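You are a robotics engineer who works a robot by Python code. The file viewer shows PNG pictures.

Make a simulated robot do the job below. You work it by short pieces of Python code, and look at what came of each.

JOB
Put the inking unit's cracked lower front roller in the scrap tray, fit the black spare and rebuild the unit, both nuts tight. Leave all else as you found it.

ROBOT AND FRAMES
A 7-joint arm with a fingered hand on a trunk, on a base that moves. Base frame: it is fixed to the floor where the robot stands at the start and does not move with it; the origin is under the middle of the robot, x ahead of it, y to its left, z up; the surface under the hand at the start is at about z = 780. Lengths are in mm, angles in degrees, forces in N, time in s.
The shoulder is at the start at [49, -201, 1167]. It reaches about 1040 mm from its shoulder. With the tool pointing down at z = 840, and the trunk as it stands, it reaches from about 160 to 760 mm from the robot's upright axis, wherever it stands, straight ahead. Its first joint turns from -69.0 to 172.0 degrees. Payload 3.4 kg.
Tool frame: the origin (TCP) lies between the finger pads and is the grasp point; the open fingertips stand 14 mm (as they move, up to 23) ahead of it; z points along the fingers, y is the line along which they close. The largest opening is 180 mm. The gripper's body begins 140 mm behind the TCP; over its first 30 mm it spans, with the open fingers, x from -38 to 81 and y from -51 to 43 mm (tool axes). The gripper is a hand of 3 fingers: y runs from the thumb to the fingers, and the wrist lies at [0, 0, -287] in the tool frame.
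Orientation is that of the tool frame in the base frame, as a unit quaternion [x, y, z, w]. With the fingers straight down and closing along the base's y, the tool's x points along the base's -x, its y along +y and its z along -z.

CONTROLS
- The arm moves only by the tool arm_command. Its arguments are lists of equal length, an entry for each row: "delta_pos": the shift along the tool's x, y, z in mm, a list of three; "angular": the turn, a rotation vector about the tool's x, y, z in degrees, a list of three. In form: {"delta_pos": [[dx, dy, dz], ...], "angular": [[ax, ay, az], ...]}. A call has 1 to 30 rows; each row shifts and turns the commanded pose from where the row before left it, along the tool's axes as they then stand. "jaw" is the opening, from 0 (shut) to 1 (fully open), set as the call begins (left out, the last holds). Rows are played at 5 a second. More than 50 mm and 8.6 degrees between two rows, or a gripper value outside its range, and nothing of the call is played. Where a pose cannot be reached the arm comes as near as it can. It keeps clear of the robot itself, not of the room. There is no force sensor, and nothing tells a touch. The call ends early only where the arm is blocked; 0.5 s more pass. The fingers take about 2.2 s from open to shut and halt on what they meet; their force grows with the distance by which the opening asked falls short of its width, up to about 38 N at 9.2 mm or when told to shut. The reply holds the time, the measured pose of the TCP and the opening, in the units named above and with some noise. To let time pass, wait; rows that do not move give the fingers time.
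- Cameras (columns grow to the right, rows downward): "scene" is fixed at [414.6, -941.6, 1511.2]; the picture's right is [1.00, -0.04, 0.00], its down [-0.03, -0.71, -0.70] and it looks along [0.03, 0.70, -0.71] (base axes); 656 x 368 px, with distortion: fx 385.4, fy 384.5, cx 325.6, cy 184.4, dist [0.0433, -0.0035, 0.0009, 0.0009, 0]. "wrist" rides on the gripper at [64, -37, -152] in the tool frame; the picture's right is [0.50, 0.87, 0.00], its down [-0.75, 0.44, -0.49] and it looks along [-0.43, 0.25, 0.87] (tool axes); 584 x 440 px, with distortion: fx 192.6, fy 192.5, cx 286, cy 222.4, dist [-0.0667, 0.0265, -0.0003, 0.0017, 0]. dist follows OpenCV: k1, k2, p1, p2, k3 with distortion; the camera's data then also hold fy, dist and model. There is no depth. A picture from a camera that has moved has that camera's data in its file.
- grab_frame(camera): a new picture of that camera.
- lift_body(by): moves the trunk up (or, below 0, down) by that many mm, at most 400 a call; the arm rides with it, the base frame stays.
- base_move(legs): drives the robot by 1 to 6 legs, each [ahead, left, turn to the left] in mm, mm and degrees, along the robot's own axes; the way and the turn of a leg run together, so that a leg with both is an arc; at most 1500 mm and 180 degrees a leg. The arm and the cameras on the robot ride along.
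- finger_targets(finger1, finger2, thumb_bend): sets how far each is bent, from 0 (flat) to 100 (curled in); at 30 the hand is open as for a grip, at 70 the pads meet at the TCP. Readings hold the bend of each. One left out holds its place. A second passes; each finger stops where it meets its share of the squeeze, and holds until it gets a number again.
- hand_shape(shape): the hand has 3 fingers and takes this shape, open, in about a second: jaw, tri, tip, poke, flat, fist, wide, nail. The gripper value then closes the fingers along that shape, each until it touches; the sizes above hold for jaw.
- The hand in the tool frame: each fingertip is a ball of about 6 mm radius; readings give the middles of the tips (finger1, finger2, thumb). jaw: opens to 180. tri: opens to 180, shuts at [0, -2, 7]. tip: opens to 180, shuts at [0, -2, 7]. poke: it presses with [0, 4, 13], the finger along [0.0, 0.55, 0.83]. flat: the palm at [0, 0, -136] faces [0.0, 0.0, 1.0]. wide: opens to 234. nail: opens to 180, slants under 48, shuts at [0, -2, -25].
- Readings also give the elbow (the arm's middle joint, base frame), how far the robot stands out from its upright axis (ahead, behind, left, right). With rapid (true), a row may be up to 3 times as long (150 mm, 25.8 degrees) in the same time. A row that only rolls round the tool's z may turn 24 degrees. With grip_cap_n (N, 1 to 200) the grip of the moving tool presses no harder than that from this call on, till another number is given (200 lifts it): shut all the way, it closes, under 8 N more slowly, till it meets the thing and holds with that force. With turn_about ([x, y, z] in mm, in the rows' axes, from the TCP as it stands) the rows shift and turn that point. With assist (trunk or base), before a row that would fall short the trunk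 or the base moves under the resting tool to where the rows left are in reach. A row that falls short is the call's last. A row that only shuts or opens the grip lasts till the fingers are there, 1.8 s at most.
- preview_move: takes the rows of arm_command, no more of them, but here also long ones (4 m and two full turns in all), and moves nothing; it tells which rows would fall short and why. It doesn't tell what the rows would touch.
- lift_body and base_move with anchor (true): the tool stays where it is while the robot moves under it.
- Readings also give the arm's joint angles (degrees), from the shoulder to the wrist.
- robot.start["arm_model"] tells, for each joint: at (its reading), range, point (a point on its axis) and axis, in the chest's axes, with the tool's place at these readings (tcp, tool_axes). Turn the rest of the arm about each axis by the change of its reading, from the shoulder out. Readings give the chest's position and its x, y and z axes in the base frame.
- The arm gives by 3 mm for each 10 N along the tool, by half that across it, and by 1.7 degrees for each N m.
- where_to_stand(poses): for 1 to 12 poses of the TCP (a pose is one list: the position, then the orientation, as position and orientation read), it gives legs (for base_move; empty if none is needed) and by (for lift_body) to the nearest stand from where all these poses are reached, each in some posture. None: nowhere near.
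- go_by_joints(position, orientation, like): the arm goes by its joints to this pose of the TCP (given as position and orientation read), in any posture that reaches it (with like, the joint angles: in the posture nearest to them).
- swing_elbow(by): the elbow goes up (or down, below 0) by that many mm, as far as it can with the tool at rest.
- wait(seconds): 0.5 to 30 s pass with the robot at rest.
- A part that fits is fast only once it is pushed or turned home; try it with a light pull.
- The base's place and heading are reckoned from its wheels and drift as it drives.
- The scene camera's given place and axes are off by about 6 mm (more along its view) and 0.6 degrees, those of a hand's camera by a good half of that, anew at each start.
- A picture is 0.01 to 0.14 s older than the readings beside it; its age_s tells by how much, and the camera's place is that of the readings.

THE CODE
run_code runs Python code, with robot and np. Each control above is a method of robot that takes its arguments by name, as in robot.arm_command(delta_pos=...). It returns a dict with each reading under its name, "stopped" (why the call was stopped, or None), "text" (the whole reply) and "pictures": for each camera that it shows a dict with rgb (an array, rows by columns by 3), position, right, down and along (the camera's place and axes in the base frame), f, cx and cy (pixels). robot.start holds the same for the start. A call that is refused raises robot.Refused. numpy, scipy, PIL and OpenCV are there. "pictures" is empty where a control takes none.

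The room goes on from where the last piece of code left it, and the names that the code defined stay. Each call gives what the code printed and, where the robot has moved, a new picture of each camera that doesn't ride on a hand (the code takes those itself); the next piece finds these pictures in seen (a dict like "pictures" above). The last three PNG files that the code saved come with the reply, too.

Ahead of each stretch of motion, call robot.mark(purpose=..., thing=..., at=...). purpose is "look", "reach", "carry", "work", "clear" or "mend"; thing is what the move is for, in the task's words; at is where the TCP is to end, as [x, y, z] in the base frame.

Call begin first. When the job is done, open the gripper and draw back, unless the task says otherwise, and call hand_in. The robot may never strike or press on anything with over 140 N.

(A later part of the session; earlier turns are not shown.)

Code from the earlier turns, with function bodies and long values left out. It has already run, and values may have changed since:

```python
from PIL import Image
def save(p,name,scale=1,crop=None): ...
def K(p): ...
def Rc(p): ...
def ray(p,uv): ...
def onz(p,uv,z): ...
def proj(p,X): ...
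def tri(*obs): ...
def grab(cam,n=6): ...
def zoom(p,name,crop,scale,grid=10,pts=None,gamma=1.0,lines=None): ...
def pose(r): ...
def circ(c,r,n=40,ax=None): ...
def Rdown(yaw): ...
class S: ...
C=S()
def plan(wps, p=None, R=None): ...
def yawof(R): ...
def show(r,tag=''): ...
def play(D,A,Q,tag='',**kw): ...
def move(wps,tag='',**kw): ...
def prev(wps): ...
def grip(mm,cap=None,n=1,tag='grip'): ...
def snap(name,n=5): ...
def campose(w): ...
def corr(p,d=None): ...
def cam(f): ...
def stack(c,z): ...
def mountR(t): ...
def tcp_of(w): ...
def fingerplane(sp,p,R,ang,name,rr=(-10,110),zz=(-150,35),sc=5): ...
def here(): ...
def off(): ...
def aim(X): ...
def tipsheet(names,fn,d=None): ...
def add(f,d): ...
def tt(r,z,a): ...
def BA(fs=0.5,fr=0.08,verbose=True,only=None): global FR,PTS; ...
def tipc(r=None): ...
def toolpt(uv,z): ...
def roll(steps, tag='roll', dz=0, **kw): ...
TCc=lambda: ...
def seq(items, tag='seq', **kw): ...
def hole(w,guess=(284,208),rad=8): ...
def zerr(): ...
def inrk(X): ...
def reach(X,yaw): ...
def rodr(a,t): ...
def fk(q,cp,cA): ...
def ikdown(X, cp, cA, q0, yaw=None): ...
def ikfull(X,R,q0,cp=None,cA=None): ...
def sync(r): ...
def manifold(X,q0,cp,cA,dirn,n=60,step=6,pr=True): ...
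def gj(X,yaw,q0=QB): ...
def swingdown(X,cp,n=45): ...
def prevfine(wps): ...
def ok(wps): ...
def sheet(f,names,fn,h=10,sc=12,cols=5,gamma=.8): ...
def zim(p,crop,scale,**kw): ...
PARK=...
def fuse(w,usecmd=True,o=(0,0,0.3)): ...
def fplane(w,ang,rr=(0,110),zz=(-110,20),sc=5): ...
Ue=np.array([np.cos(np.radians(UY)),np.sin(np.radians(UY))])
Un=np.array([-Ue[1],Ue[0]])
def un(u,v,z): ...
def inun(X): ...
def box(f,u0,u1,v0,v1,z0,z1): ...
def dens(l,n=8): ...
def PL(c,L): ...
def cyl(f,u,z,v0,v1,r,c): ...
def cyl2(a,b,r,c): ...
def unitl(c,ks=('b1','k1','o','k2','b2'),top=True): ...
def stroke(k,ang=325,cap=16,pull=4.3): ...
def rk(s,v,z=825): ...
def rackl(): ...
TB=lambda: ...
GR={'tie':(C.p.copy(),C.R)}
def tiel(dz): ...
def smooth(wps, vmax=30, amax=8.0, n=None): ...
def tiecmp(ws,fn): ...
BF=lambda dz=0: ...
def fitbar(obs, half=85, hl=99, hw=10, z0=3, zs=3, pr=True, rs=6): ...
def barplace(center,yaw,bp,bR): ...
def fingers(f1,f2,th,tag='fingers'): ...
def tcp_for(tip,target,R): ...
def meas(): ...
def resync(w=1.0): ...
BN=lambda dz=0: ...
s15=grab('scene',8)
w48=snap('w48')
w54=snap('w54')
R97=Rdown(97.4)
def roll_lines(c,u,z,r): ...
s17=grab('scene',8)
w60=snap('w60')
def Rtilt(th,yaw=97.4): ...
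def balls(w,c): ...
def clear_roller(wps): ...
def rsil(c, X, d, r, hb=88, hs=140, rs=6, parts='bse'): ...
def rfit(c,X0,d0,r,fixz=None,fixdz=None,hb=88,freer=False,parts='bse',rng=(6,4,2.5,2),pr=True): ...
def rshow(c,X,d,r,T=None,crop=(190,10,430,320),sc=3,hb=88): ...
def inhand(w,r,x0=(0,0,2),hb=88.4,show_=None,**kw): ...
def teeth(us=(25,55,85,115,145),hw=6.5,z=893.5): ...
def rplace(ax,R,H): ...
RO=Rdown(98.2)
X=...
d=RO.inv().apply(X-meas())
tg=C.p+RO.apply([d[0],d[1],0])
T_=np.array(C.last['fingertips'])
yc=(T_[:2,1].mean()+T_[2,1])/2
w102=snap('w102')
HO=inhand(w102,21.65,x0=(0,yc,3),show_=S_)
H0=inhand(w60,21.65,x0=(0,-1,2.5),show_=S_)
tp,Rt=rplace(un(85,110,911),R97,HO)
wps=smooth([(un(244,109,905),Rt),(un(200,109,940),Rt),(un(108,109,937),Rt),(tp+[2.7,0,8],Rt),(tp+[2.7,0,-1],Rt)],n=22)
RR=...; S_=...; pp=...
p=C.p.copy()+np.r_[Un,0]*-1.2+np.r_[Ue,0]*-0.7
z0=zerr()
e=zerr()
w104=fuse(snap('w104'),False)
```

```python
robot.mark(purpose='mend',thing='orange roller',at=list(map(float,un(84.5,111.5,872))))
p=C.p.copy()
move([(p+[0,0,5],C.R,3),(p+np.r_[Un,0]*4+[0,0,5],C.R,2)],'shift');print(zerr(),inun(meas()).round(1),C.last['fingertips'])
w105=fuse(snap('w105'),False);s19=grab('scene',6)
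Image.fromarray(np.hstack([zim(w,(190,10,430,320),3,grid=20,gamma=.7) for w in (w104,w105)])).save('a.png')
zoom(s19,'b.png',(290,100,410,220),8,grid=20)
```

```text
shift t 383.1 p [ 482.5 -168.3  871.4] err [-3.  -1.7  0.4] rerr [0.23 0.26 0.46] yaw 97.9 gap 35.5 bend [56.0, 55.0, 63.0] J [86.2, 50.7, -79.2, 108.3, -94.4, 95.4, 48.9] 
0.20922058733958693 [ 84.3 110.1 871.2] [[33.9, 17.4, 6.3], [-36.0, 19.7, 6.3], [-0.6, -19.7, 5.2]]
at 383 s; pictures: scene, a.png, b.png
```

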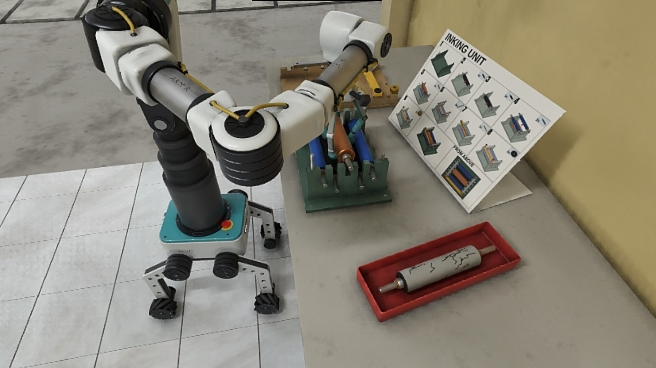

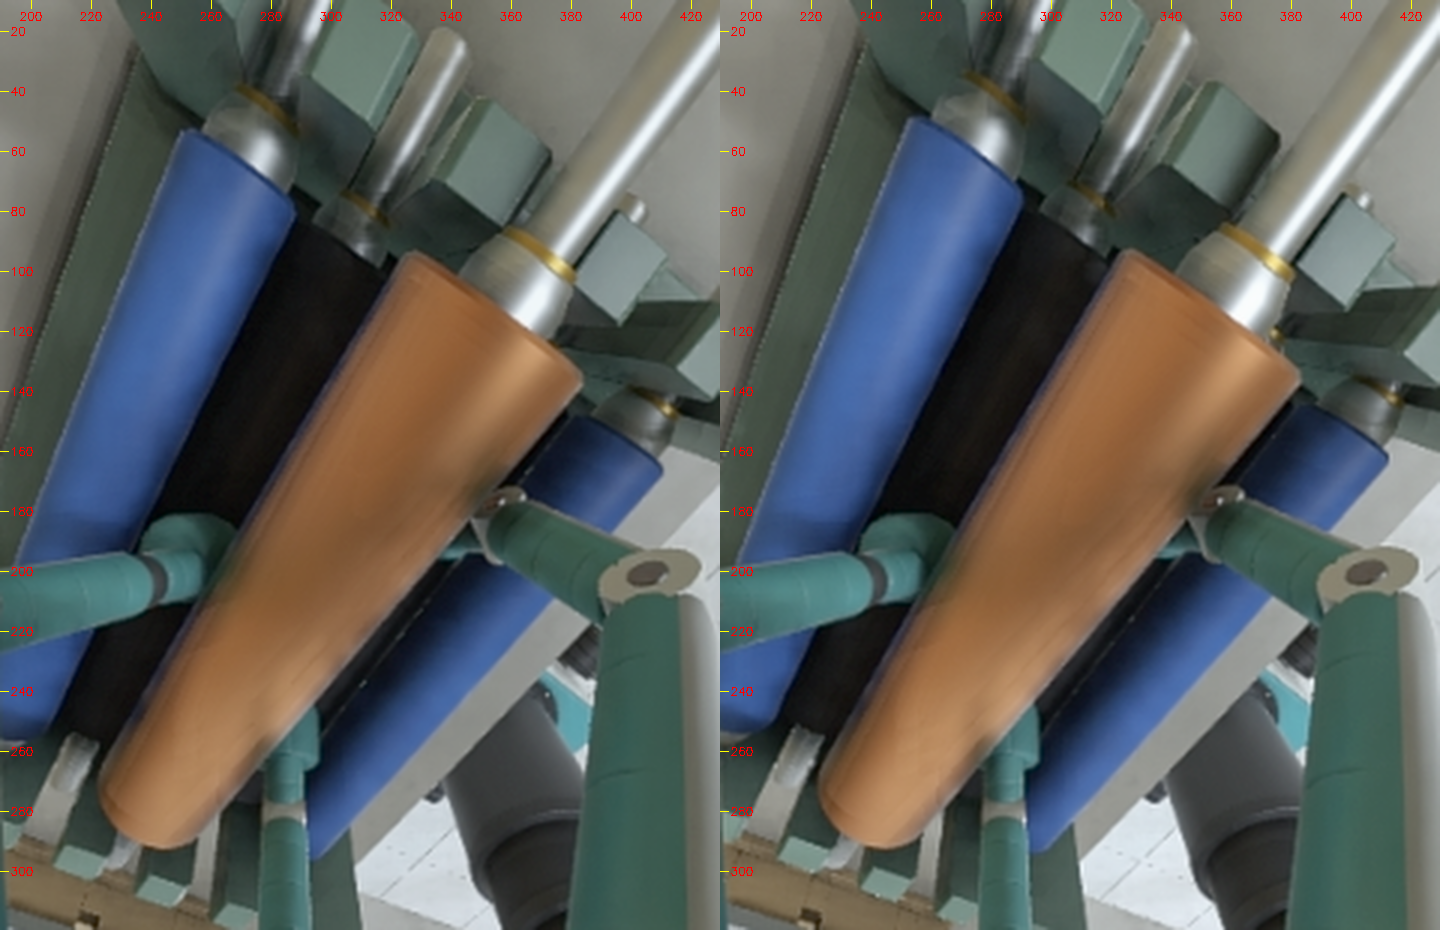

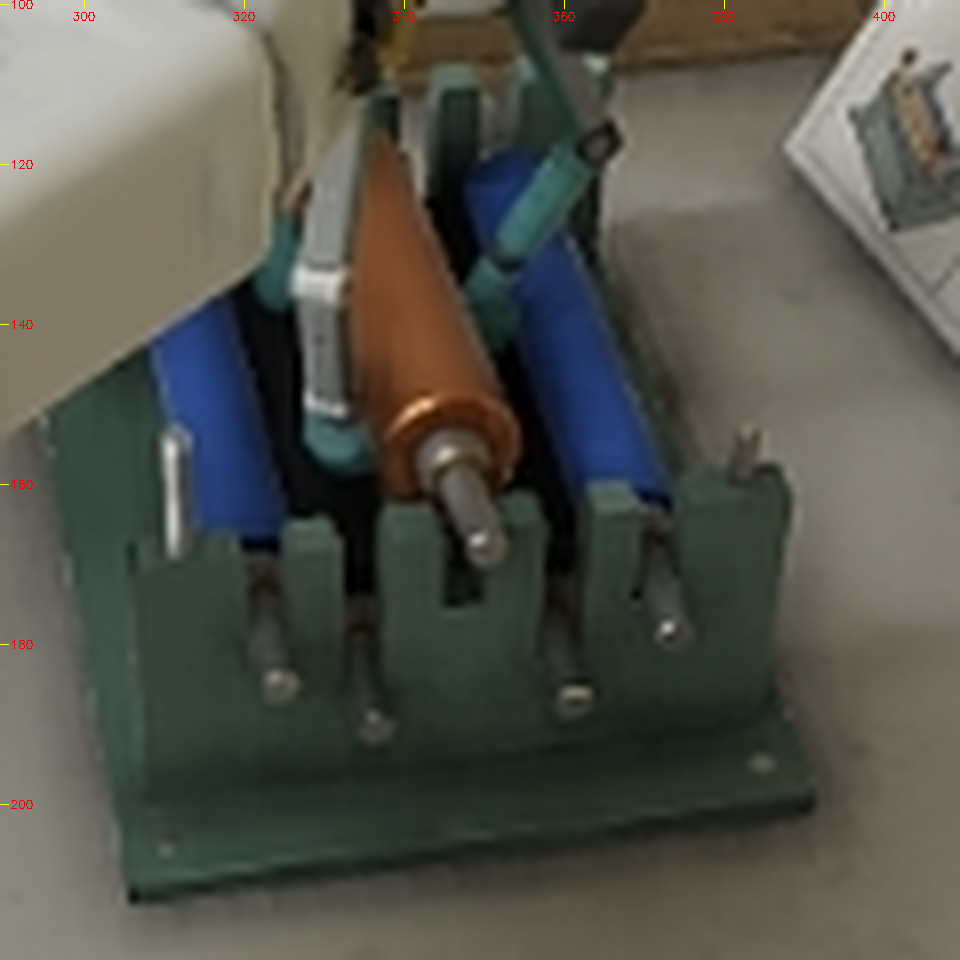

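```python
ims=[]
for w,v0 in((w104,107.5),(w105,110)):
    c=cam(w);d0=np.r_[Un,0]*np.cos(.13)-np.array([0,0,np.sin(.13)])
    X,d,T=rfit(c,un(85,v0,883),d0,21.4,hb=88.4,parts='be');print(inun(X).round(1),np.degrees(d[2]),[inun(X+d*t).round(1).tolist() for t in(-101,101)]);ims.append(rshow(c,X,d,21.4))
Image.fromarray(np.hstack(ims)).save('a.png')
```

```text
x [ 0.19 -0.42  3.21 -0.01 -0.27  0.   -0.  ] inl 59 66
[ 85.4 108.1 886.2] -7.692795932200612 [[85.4, 8.0, 899.7], [85.4, 208.2, 872.6]]
x [ 0.21 -1.93  4.77  0.25 -0.74  0.   -0.  ] inl 57 66
[ 86.9 110.8 887.7] -8.160947426198918 [[87.4, 10.9, 902.1], [86.5, 210.8, 873.3]]
at 383 s; pictures: a.png
```

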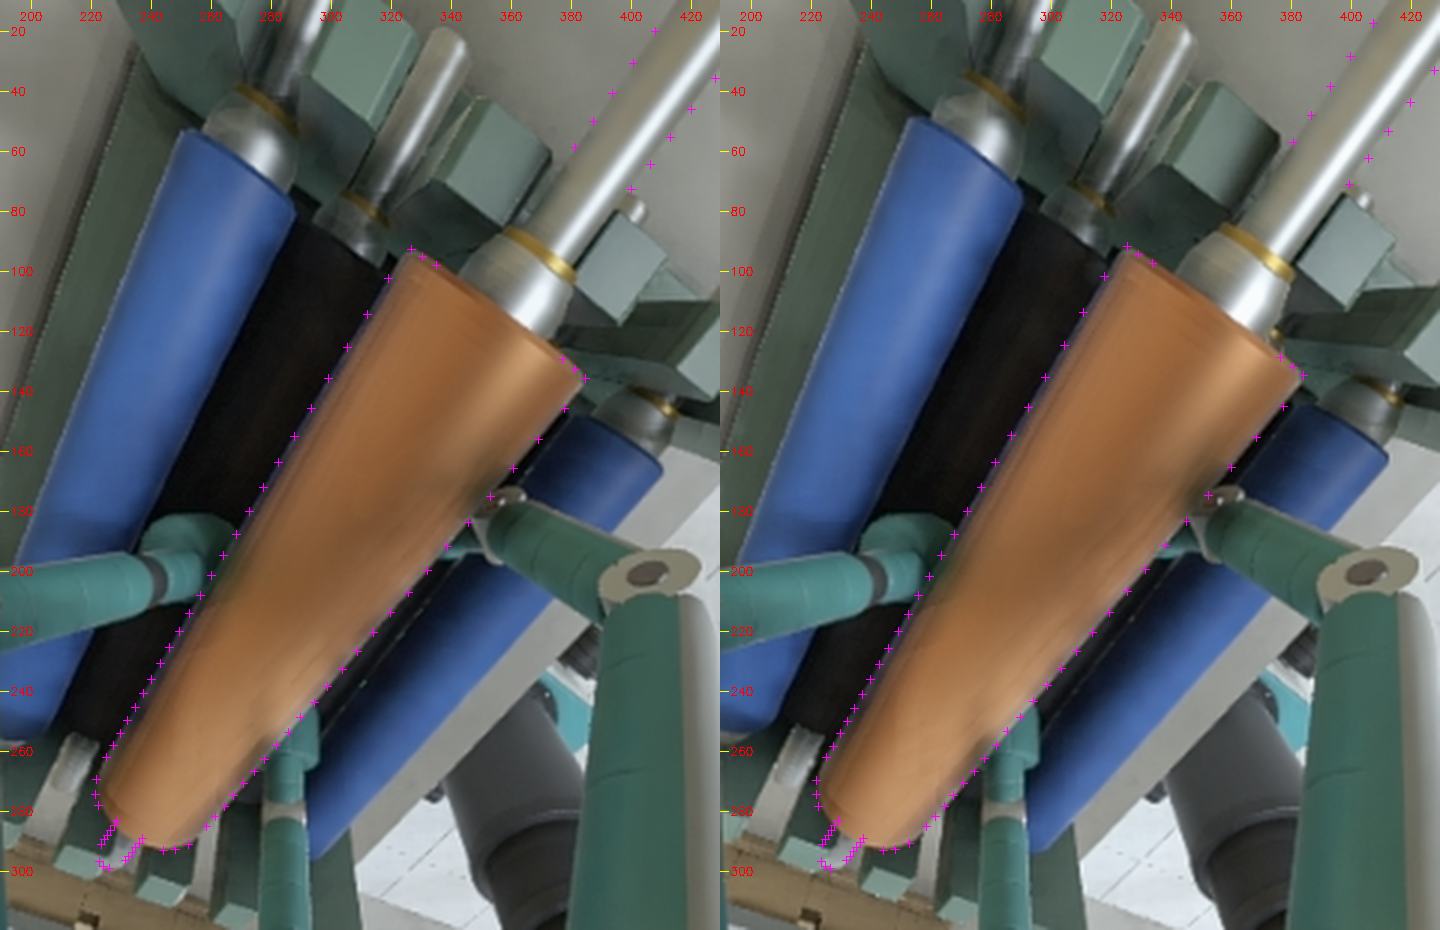

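```python
fingers(51,51,61)
w106=snap('w106')
robot.mark(purpose='clear',thing='orange roller',at=list(map(float,C.p+[0,0,50])))
fingers(45,45,59)
w107=fuse(snap('w107'),False);s20=grab('scene',6)
Image.fromarray(np.hstack([zim(w,(190,10,430,320),2,grid=20,gamma=.7) for w in (w106,w107,w60)])).save('a.png')
Image.fromarray(np.hstack([zim(s,(295,140,405,210),8,grid=20) for s in (s20,s17)])).save('b.png')
```

```text
fingers t 384.5 p [ 482.5 -168.3  871.8] err [-3.  -1.7  0.8] rerr [0.31 0.18 0.46] yaw 97.9 gap 50.2 bend [52.0, 52.0, 61.0] J [86.2, 50.7, -79.2, 108.2, -94.5, 95.3, 48.8] 
   tips [[39.8, 25.3, 7.1], [-41.4, 25.5, 8.4], [-0.1, -26.8, 8.9]]
fingers t 385.6 p [ 482.3 -168.1  871.6] err [-3.2 -1.5  0.6] rerr [0.31 0.18 0.46] yaw 97.9 gap 68.6 bend [45.0, 45.0, 59.0] J [86.2, 50.7, -79.2, 108.2, -94.4, 95.4, 48.8] 
   tips [[55.6, 32.0, 7.5], [-55.4, 32.7, 7.3], [0.4, -31.2, 6.4]]
at 386 s; pictures: scene, a.png, b.png
```

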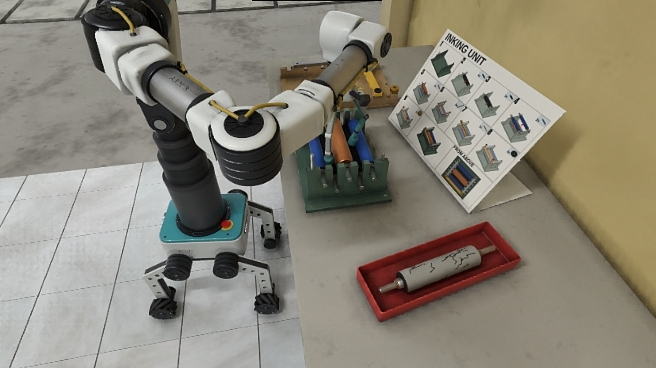

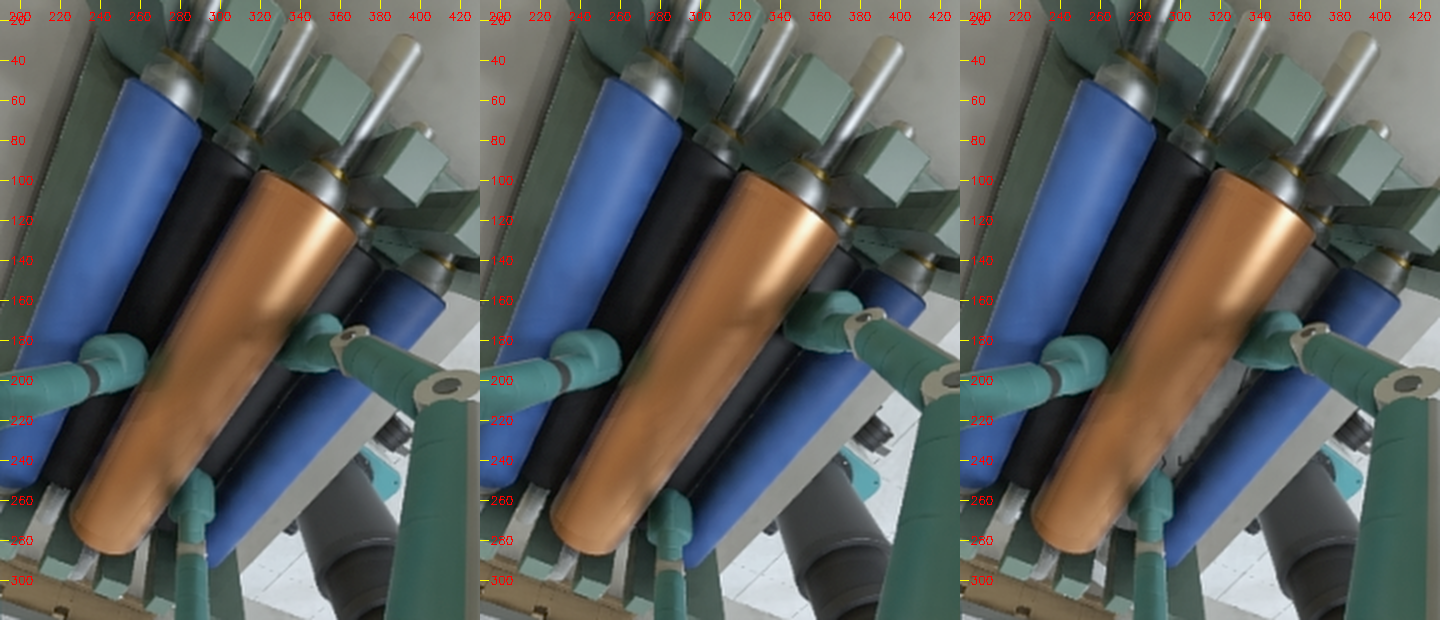

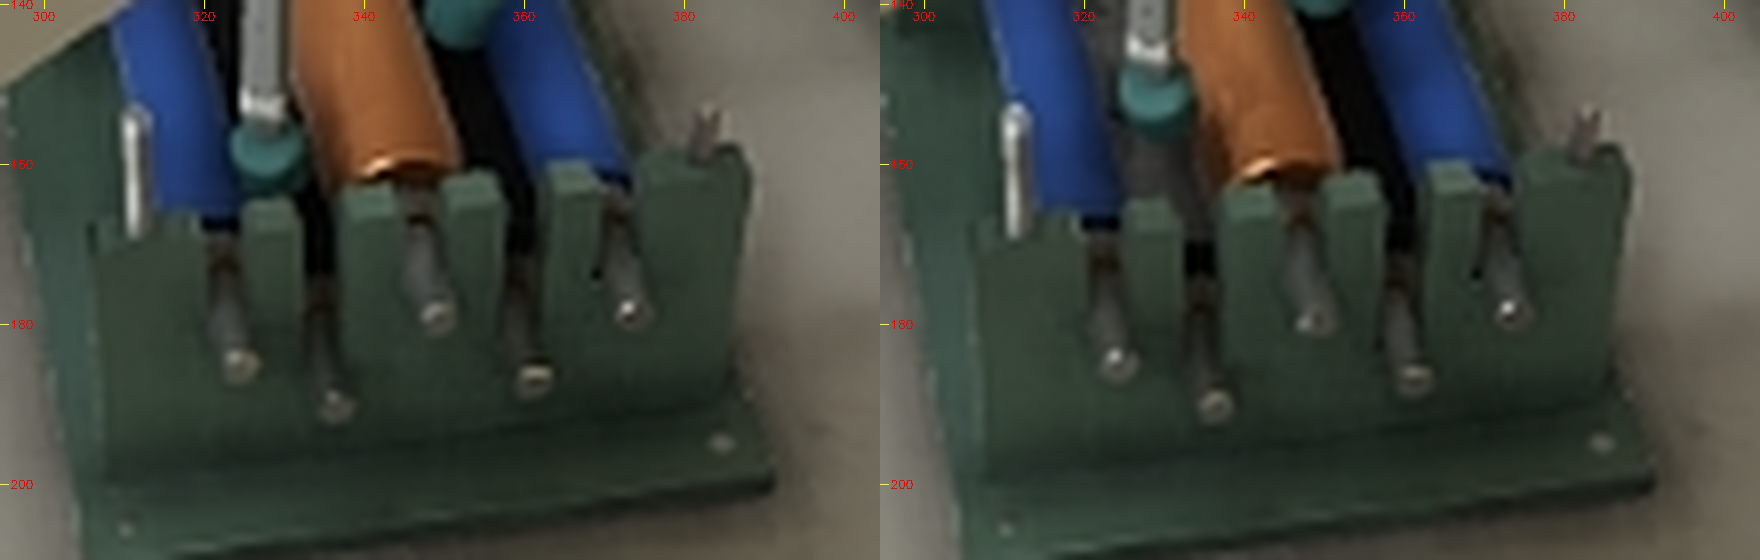

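```python
pb,yb,mb=PARK['barN'];RN=Rdown(7.9)
c=cam(fuse(w54,False));a=onz(c,(344.3,124.3),835);b=onz(c,(247.3,272),835);BNc=(a+b)/2;print(inrk(a).round(1),inrk(b).round(1),np.linalg.norm(a-b),np.degrees(np.arctan2(*(b-a)[1::-1])))
tN=BNc-RN.apply([0,5,1.5])
robot.mark(purpose='reach',thing='near grey bar',at=list(map(float,tN)))
p=C.p.copy()
move([(p+[0,0,14],C.R,7)],'out')
wps=smooth([(p+[0,0,45],C.R),(un(100,180,945),Rdown(80)),(un(115,300,945),Rdown(35)),(tN+[3,0,50],RN),(tN+[3,0,26],RN)],vmax=40)
if ok(wps):
    move(wps,'to barN');w108=fuse(snap('w108'),False);c=cam(w108)
    zoom(c,'a.png',(200,80,400,300),5,grid=20,pts=proj(c,np.array([a,b])));print(RN.inv().apply(BNc-meas()).round(1))
```

```text
[ 6.01e+01 -1.00e-01  8.35e+02] [2.331e+02 3.000e-01 8.350e+02] 173.0054661976695 7.863253870139736
out t 386.5 p [ 481.8 -168.6  885.7] err [-3.7 -2.   0.7] rerr [0.31 0.18 0.46] yaw 97.9 gap 68.8 bend [45.0, 45.0, 59.0] J [87.3, 50.6, -78.4, 108.2, -93.3, 96.7, 48.9] 
16 every row is in reach

to barN t 390.1 p [486.9  99.8 864.5] err [-3.4  0.5  2. ] rerr [-0.25  0.33  0.48] yaw 8.4 gap 68.8 bend [45.0, 45.0, 59.0] J [89.6, 11.9, -84.2, 88.4, -96.0, 94.7, 157.7] 
[-0.4  4.  29.8]
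at 390 s; pictures: scene, a.png
```

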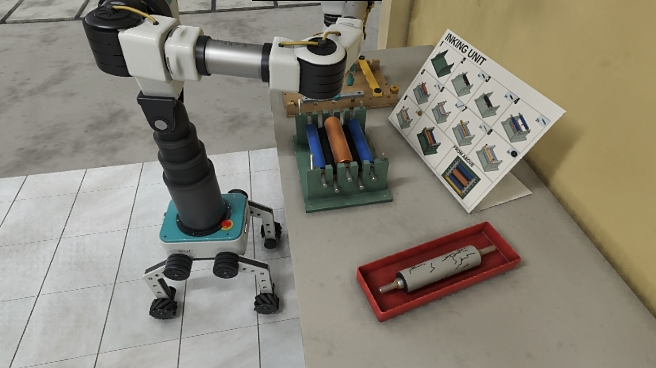

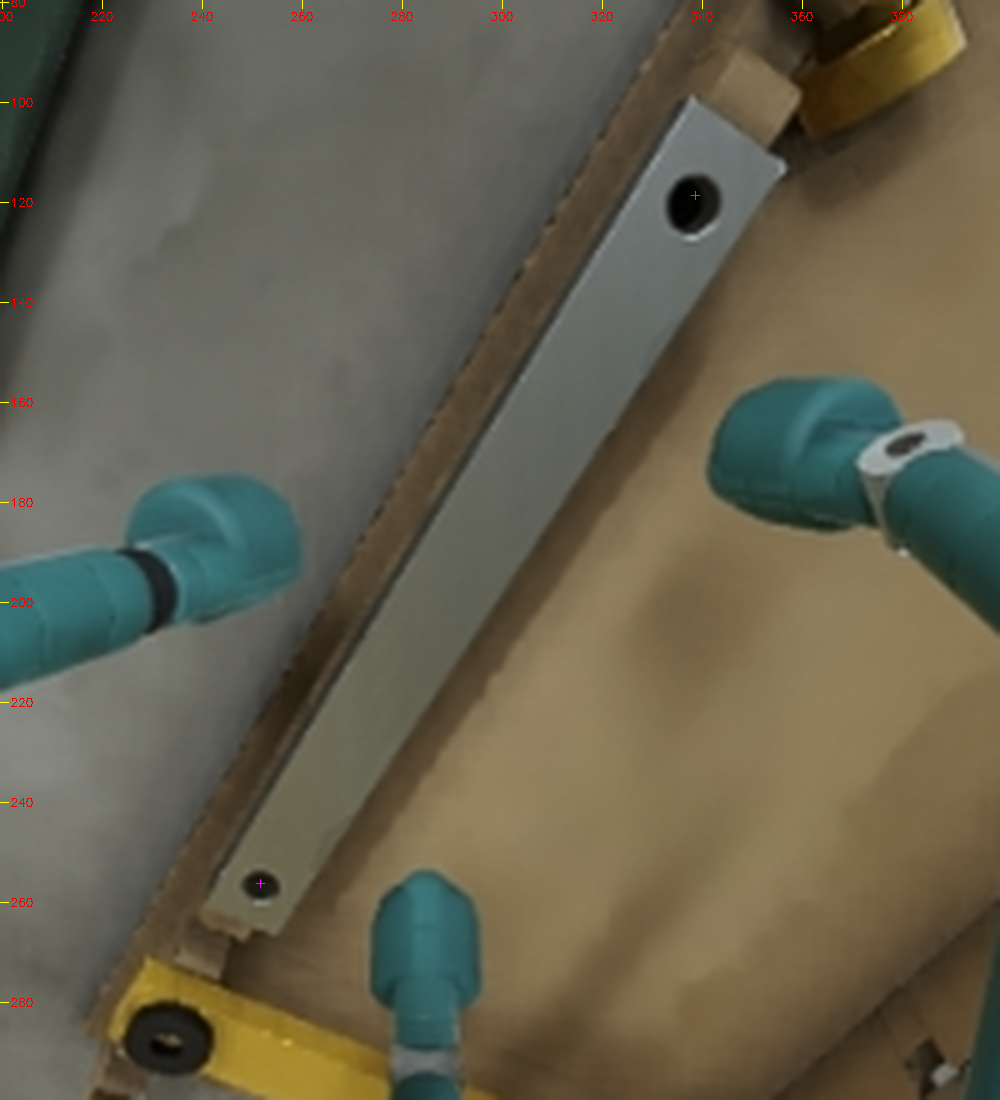

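```python
tg=C.p+RN.apply([-0.8,-1,0])
move([(np.r_[tg[:2],845],RN,9),(np.r_[tg[:2],836.3],RN,3)],'down',grip_cap_n=18);print(RN.inv().apply(BNc-meas()).round(1))
fingers(55,55,76)
w109=snap('w109')
robot.mark(purpose='carry',thing='near grey bar',at=list(map(float,un(85,-5,906))))
p=C.p.copy()
move([(p+[0,0,6],RN,3),(p+[0,0,24],RN,6)],'lift');print(C.last['fingertips'])
w110=snap('w110',8)
Image.fromarray(np.hstack([zim(w,(225,85,385,295),5,grid=20,gamma=.8) for w in (w109,w110)])).save('a.png')
```

```text
down t 391.4 p [486.6  98.  836.7] err [-4.6 -0.5  0.4] rerr [-0.25  0.33  0.48] yaw 8.4 gap 68.8 bend [45.0, 45.0, 59.0] J [87.6, 12.2, -85.6, 88.2, -97.9, 92.8, 157.2] 
[-0.4  6.5  2.2]
fingers t 392.8 p [486.6  97.6 836.8] err [-4.6 -0.9  0.5] rerr [-0.24  0.21  0.48] yaw 8.4 gap 29.5 bend [55.0, 55.0, 69.0] J [87.6, 12.3, -85.6, 88.3, -97.9, 92.8, 157.2] 
   tips [[33.9, 21.3, 6.8], [-34.2, 22.1, 7.5], [-0.3, -7.0, 5.8]]
lift t 394.4 p [486.8  97.1 860.8] err [-4.4 -1.4  0.5] rerr [-0.24  0.21  0.48] yaw 8.4 gap 29.5 bend [55.0, 56.0, 68.0] J [89.4, 12.3, -84.3, 88.6, -96.3, 94.5, 157.5] 
[[34.3, 19.6, 6.6], [-33.8, 19.4, 6.8], [0.3, -9.0, 6.9]]
at 394 s; pictures: scene, a.png
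```

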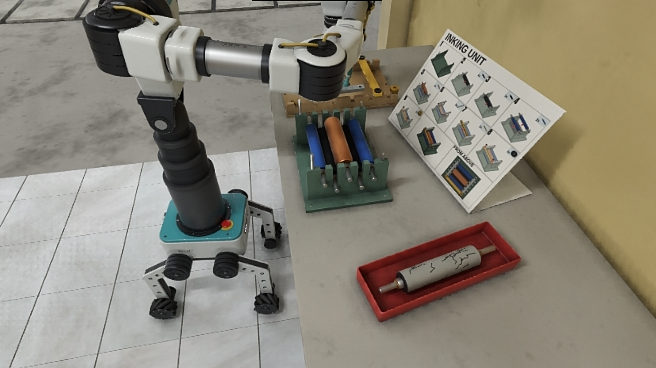

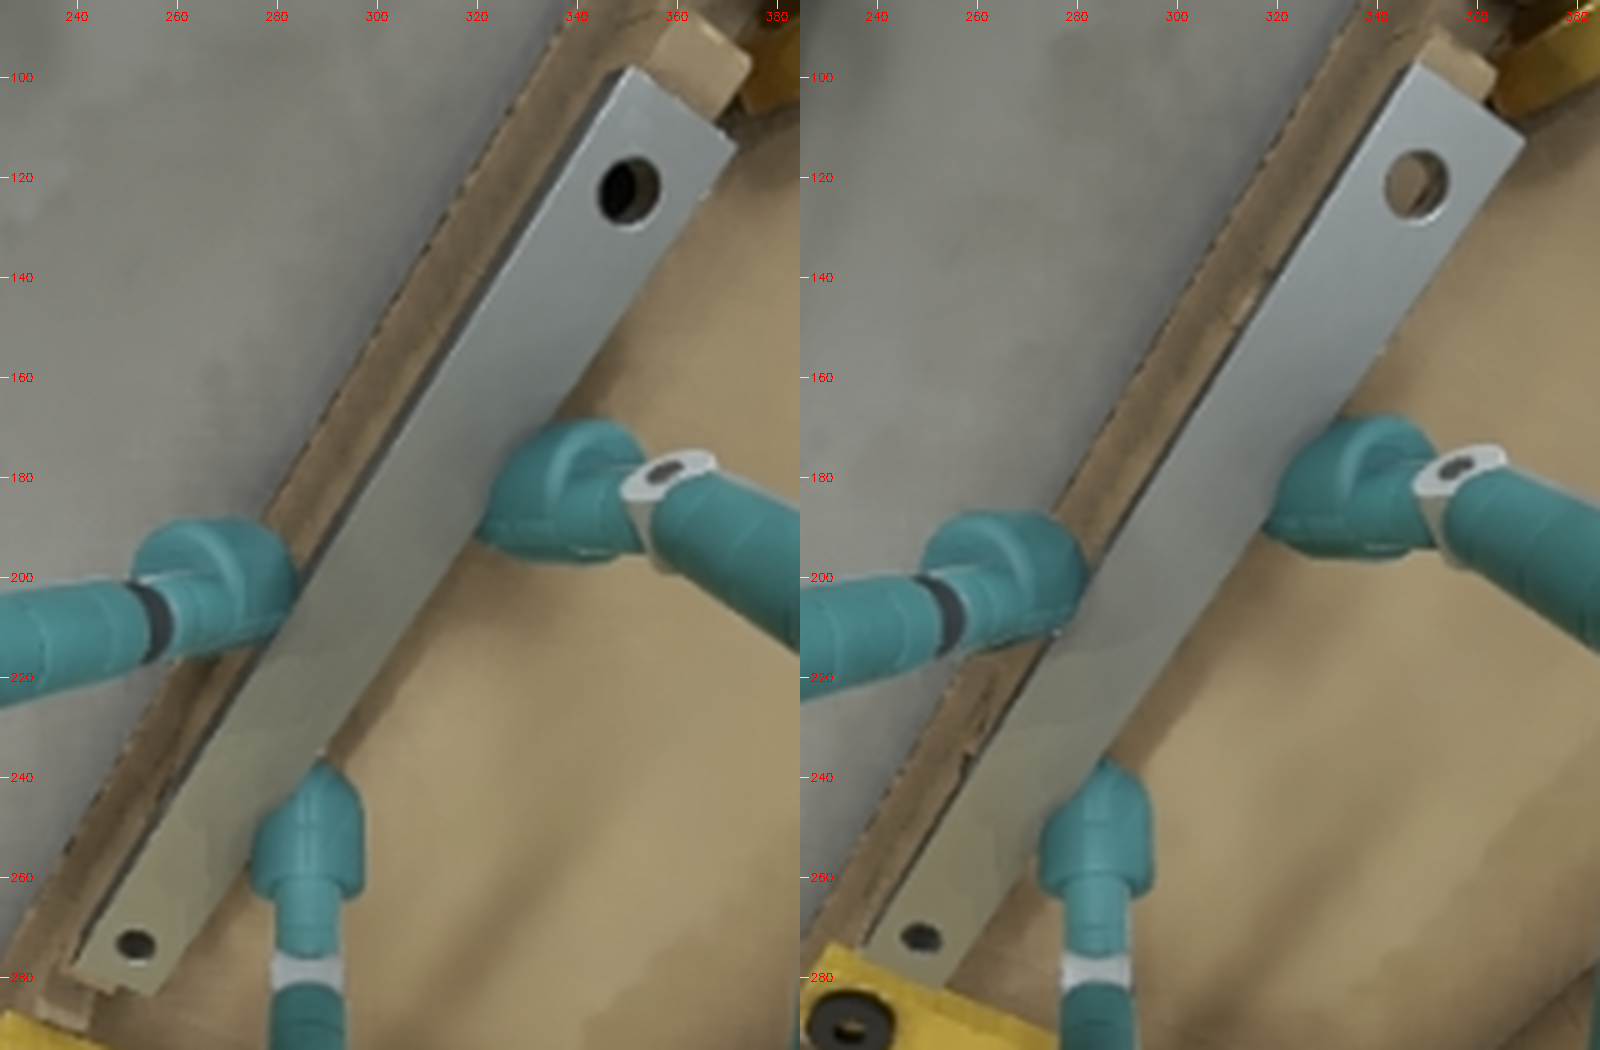

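```python
bp,bR=fitbar(dict(hp=(347.5,121.5),hm=(248.4,272),pm=(348.3,96),pp=(369.3,112.3),mm=(237,274.5),mp=(252.7,282)),hl=98,z0=2.2,zs=1)
tp,Rt=barplace(un(85,0,952.5+bp[2]),7.4,bp,bR);print(inun(tp),yawof(Rt))
Rt=Rdown(yawof(Rt)-0.3)
p=C.p.copy()
wps=smooth([(un(119,345,925),C.R),(un(114,270,962),Rt),(un(97,60,966),Rt),(tp+[3,0,5],Rt),(tp+[3,0,-1],Rt)],n=24)
if ok(wps):
    move(wps,'carry');w111=fuse(snap('w111',8),False);c=cam(w111);pp,RR=tcp_of(w111)
    print(C.last['fingertips'],[inun(pp+RR.apply(bp+bR.apply([t,0,0]))).round(1) for t in(85,-85)])
    L=teeth(hw=9)+[circ(un(0,0,937),4),circ(un(0,0,893.5),4),circ(un(170,0,910.4),2)]
    Image.fromarray(np.hstack([zim(c,(310,85,380,150),10,grid=10,gamma=.8,lines=PL(c,L)),zim(c,(225,225,290,290),10,grid=10,gamma=.8,lines=PL(c,L))])).save('a.png')
    zoom(c,'b.png',(200,60,420,300),4,grid=20,lines=PL(c,L))
```

```text
pos [-0.3  4.6  2.1] rot [-1.9  -0.29  0.51] sd [0.32 0.26 0.74 2.7  0.68 0.19] res [[0.0, 0.1], [0.4, -0.4], [-0.5, -0.2], [0.5, 0.1], [-1.1, 0.9], [-0.7, 0.3]] holes [[84.7, 5.4, 2.5], [-85.3, 3.9, 1.7]]
[ 84.7  -4.6 954.6] 7.907835479731074
24 every row is in reach

carry t 399.6 p [ 499.7 -283.2  956.3] err [-1.1 -1.3  2.7] rerr [-0.02  0.23  0.3 ] yaw 7.9 gap 29.1 bend [56.0, 56.0, 68.0] J [94.9, 62.4, -77.9, 102.7, -87.9, 101.8, 122.6] 
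[[34.1, 19.7, 7.8], [-33.8, 19.4, 6.8], [0.3, -9.0, 6.9]] [array([ 1.50e+00, -9.00e-01,  9.54e+02]), array([171.5,  -1.1, 954.2])]
at 400 s; pictures: scene, a.png, b.png
```

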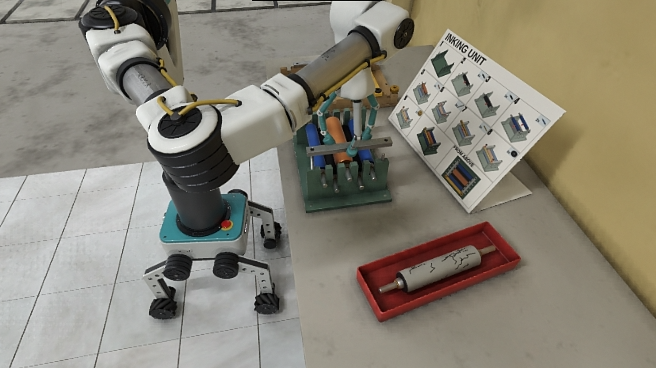

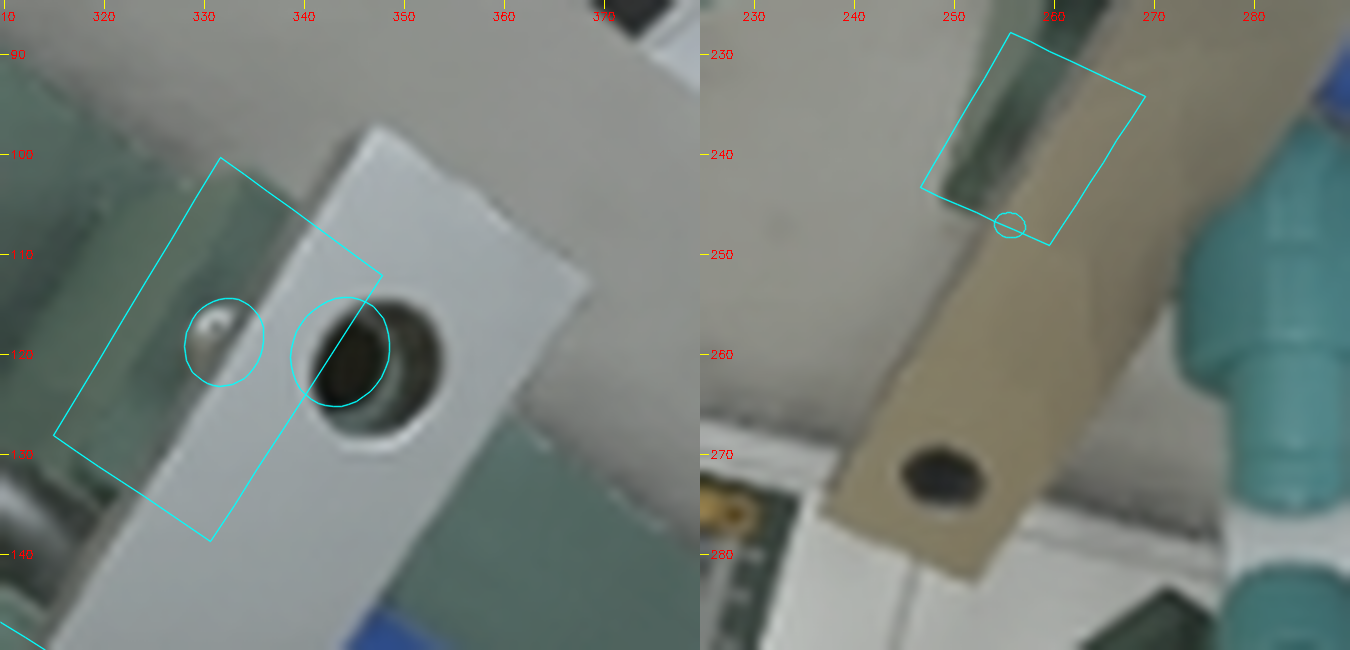

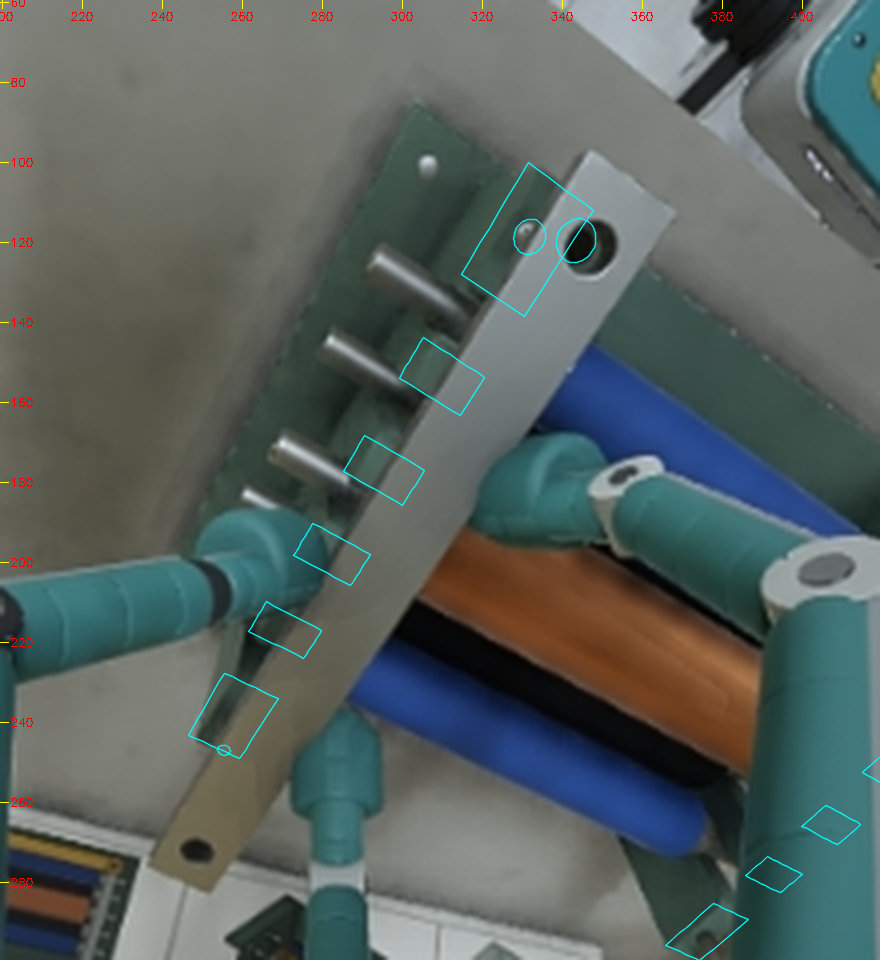

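```python
def studview(w,hxy,crop,sc=16,zs=937):
    c=dict(TCc());c['rgb']=w['rgb'];zt=tcp_of(w)[0][2]-zs
    return zim(c,crop,sc,grid=5,gamma=.55,lines=PL(c,[circ(np.r_[hxy[:2],zt],4),circ(hxy,5)]))
HP=toolpt((347.3,121.8),2.2);print(HP)
p=C.p.copy()+np.r_[Ue,0]*-1.5+np.r_[Un,0]*0.9
move([(p+[0,0,-5],C.R,2)],'trim');w112=fuse(snap('w112',8),False);pp,RR=tcp_of(w112)
print([inun(pp+RR.apply(bp+bR.apply([t,0,0]))).round(1) for t in(85,-85)])
Image.fromarray(np.hstack([studview(w,HP,(330,105,365,140),20) for w in (w111,w112)])).save('a.png')
```

```text
[84.45302284  5.26404731  2.2       ]
trim t 400.7 p [ 497.4 -282.4  949.7] err [-1.8 -1.2  1.1] rerr [-0.02  0.23  0.3 ] yaw 7.9 gap 29.1 bend [56.0, 56.0, 68.0] J [95.9, 62.9, -79.8, 103.4, -87.6, 100.5, 122.9] 
[array([-9.000e-01,  2.000e-01,  9.475e+02]), array([1.691e+02, 3.000e-01, 9.477e+02])]
at 401 s; pictures: scene, a.png
```

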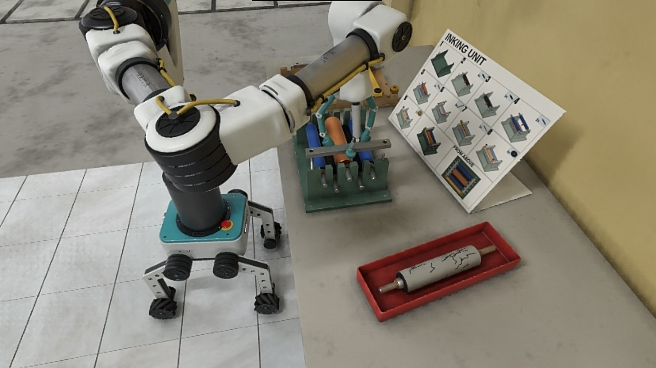

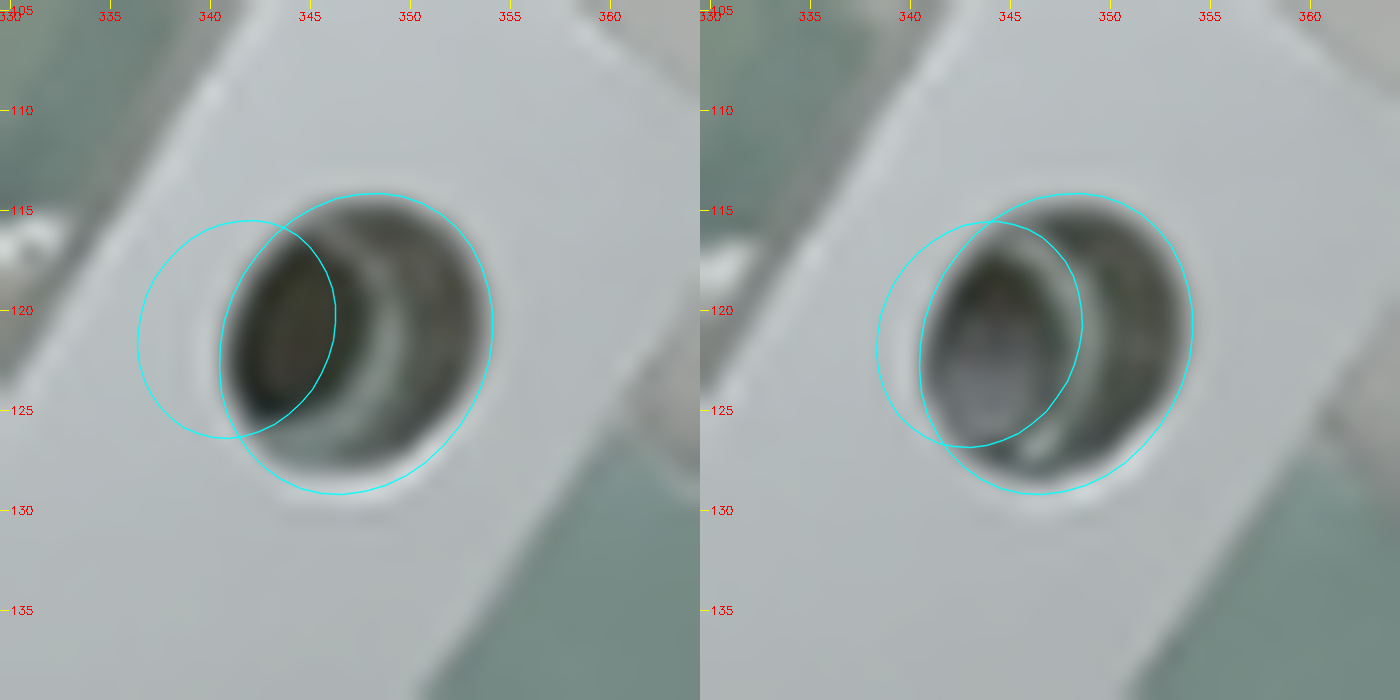

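```python
robot.mark(purpose='work',thing='near grey bar',at=list(map(float,un(84.7,-4.6,905.6))))
p=C.p.copy()+np.r_[Ue,0]*0.7
move([(p+[0,0,-0.5],C.R,2),(p+[0,0,-5],C.R,1.5)],'enter');w113=fuse(snap('w113',8),False);pp,RR=tcp_of(w113)
print([inun(pp+RR.apply(bp+bR.apply([t,0,0]))).round(1) for t in(85,-85)],C.last['fingertips'])
Image.fromarray(np.hstack([studview(w,HP,(330,105,365,140),20) for w in (w112,w113)]+[zim(w,(235,255,260,290),20,grid=5,gamma=.7) for w in (w112,w113)])).save('a.png')
```

```text
enter t 401.8 p [ 497.8 -281.3  943.6] err [-2.1 -0.2  0. ] rerr [-0.02  0.23  0.3 ] yaw 7.9 gap 29.1 bend [56.0, 56.0, 68.0] J [95.5, 62.9, -79.9, 103.4, -88.0, 100.1, 122.8] 
[array([  0. ,   0. , 941.4]), array([170. ,   0. , 941.6])] [[34.1, 19.7, 7.8], [-33.8, 19.4, 6.8], [0.3, -9.0, 6.9]]
at 402 s; pictures: scene
```

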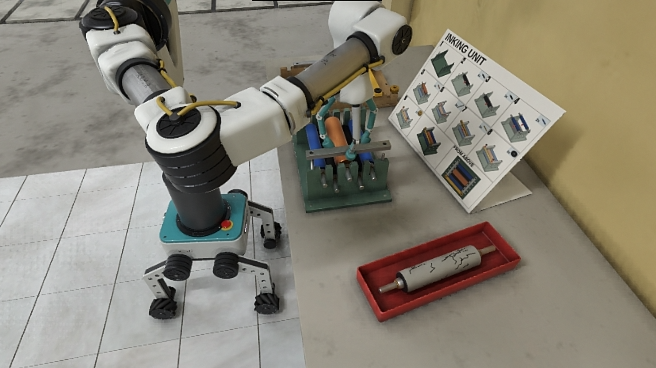

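```python
Image.fromarray(np.hstack([studview(w,HP,(330,105,365,140),14) for w in (w112,w113)]+[zim(w,(235,255,260,290),14,grid=5,gamma=.7) for w in (w112,w113)])).save('b.png')
```

```text
at 402 s; pictures: b.png
```

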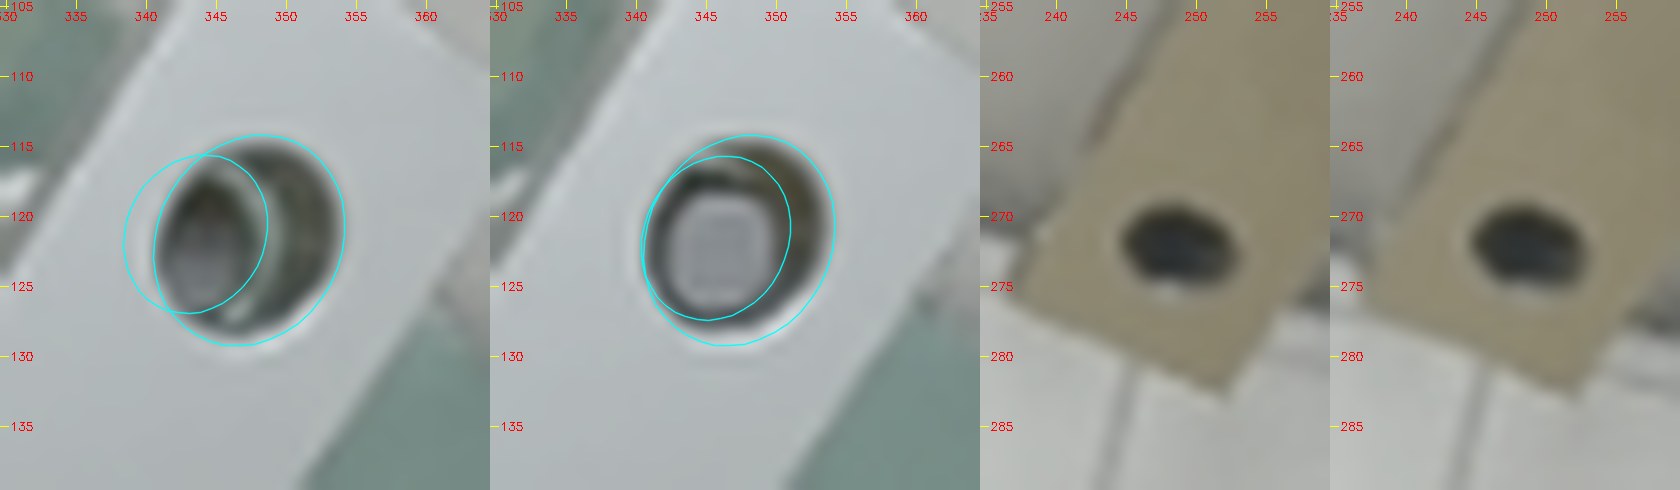

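```python
p=C.p.copy()
move([(np.r_[p[:2],924.5],C.R,3)],'slide');w114=fuse(snap('w114',8),False);pp,RR=tcp_of(w114);c=cam(w114)
print([inun(pp+RR.apply(bp+bR.apply([t,0,0]))).round(1) for t in(85,-85)],C.last['fingertips'])
print([inun(onz(c,uv,pp[2]-2.2)).round(1) for uv in((347.3,121.8),(248.5,272.3))])
Image.fromarray(np.hstack([zim(w114,(330,105,365,140),14,grid=5,gamma=.7),zim(c,(230,250,265,285),14,grid=5,gamma=.7,lines=PL(c,[circ(un(170,0,910.4),2),circ(un(170,0,893.5),4)]))])).save('a.png')
```

```text
slide t 403.6 p [ 498.7 -281.8  925. ] err [-1.2 -0.7  0.5] rerr [-0.02  0.23  0.3 ] yaw 7.9 gap 29.1 bend [56.0, 56.0, 68.0] J [93.6, 63.1, -80.5, 103.7, -89.2, 98.1, 122.7] 
[array([1.000e+00, 5.000e-01, 9.232e+02]), array([1.710e+02, 5.000e-01, 9.233e+02])] [[34.1, 19.7, 7.8], [-33.8, 19.4, 6.8], [0.3, -9.0, 6.9]]
[array([1.200e+00, 5.000e-01, 9.232e+02]), array([1.722e+02, 6.000e-01, 9.232e+02])]
at 404 s; pictures: scene, a.png
```

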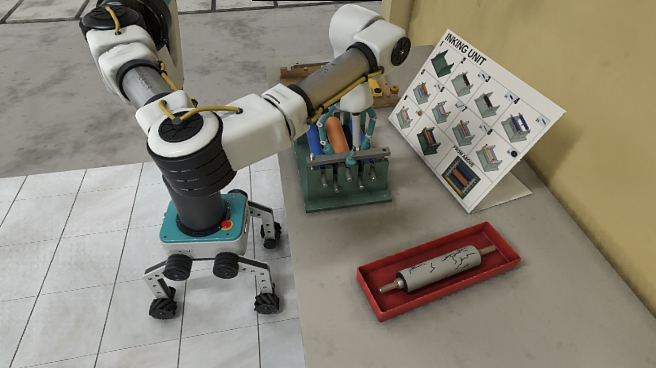

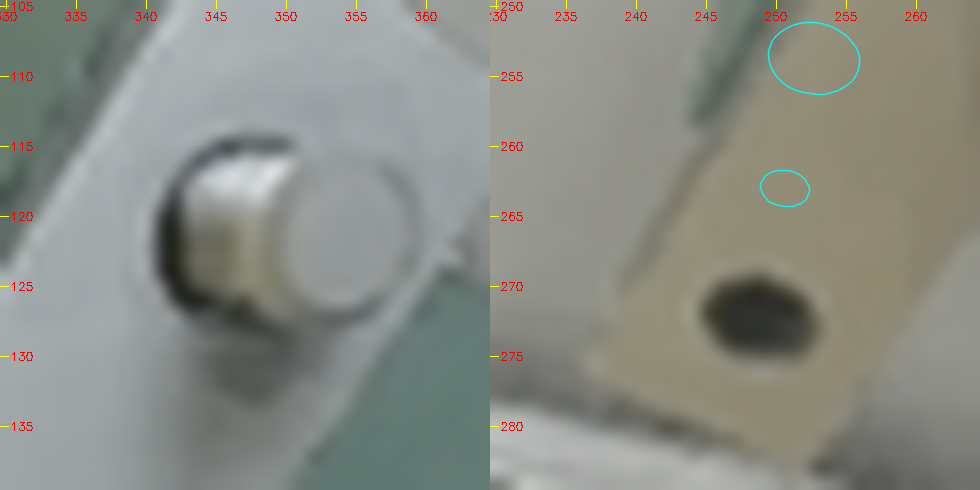

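```python
p=C.p.copy()+np.r_[Ue,0]*-0.5
move([(np.r_[p[:2],912],C.R,2.5)],'slide');e=zerr();print(e,C.last['fingertips'])
w115=snap('w115')
if e<2.2:
    move([(np.r_[p[:2],902],C.R,2)],'seat');print(zerr(),inun(meas()).round(1),C.last['fingertips'])
w116=fuse(snap('w116',8),False);s21=grab('scene',6)
Image.fromarray(np.hstack([zim(w,(225,85,385,295),3,grid=20,gamma=.8) for w in (w115,w116,w48)])).save('a.png')
Image.fromarray(np.hstack([zim(s,(295,140,405,210),8,grid=20) for s in (s21,s15)])).save('b.png')
```

```text
slide t 405.2 p [ 497.7 -281.1  912.8] err [-1.7  0.   0.8] rerr [-0.02  0.23  0.3 ] yaw 7.9 gap 29.0 bend [56.0, 56.0, 68.0] J [92.5, 63.3, -80.8, 104.0, -90.1, 96.9, 122.8] 
0.6060037535424954 [[33.1, 18.5, 7.0], [-33.5, 19.5, 5.9], [0.3, -9.0, 6.9]]
seat t 406.5 p [ 497.9 -281.3  905.4] err [-1.5 -0.2  3.4] rerr [-0.02  0.23  0.3 ] yaw 7.9 gap 28.7 bend [56.0, 56.0, 68.0] J [91.7, 63.2, -81.1, 104.1, -90.6, 96.1, 122.8] 
3.543603267726212 [ 85.2  -3.7 905.5] [[33.1, 18.5, 7.0], [-33.2, 18.0, 5.8], [0.3, -9.0, 6.9]]
at 407 s; pictures: scene, a.png, b.png
```

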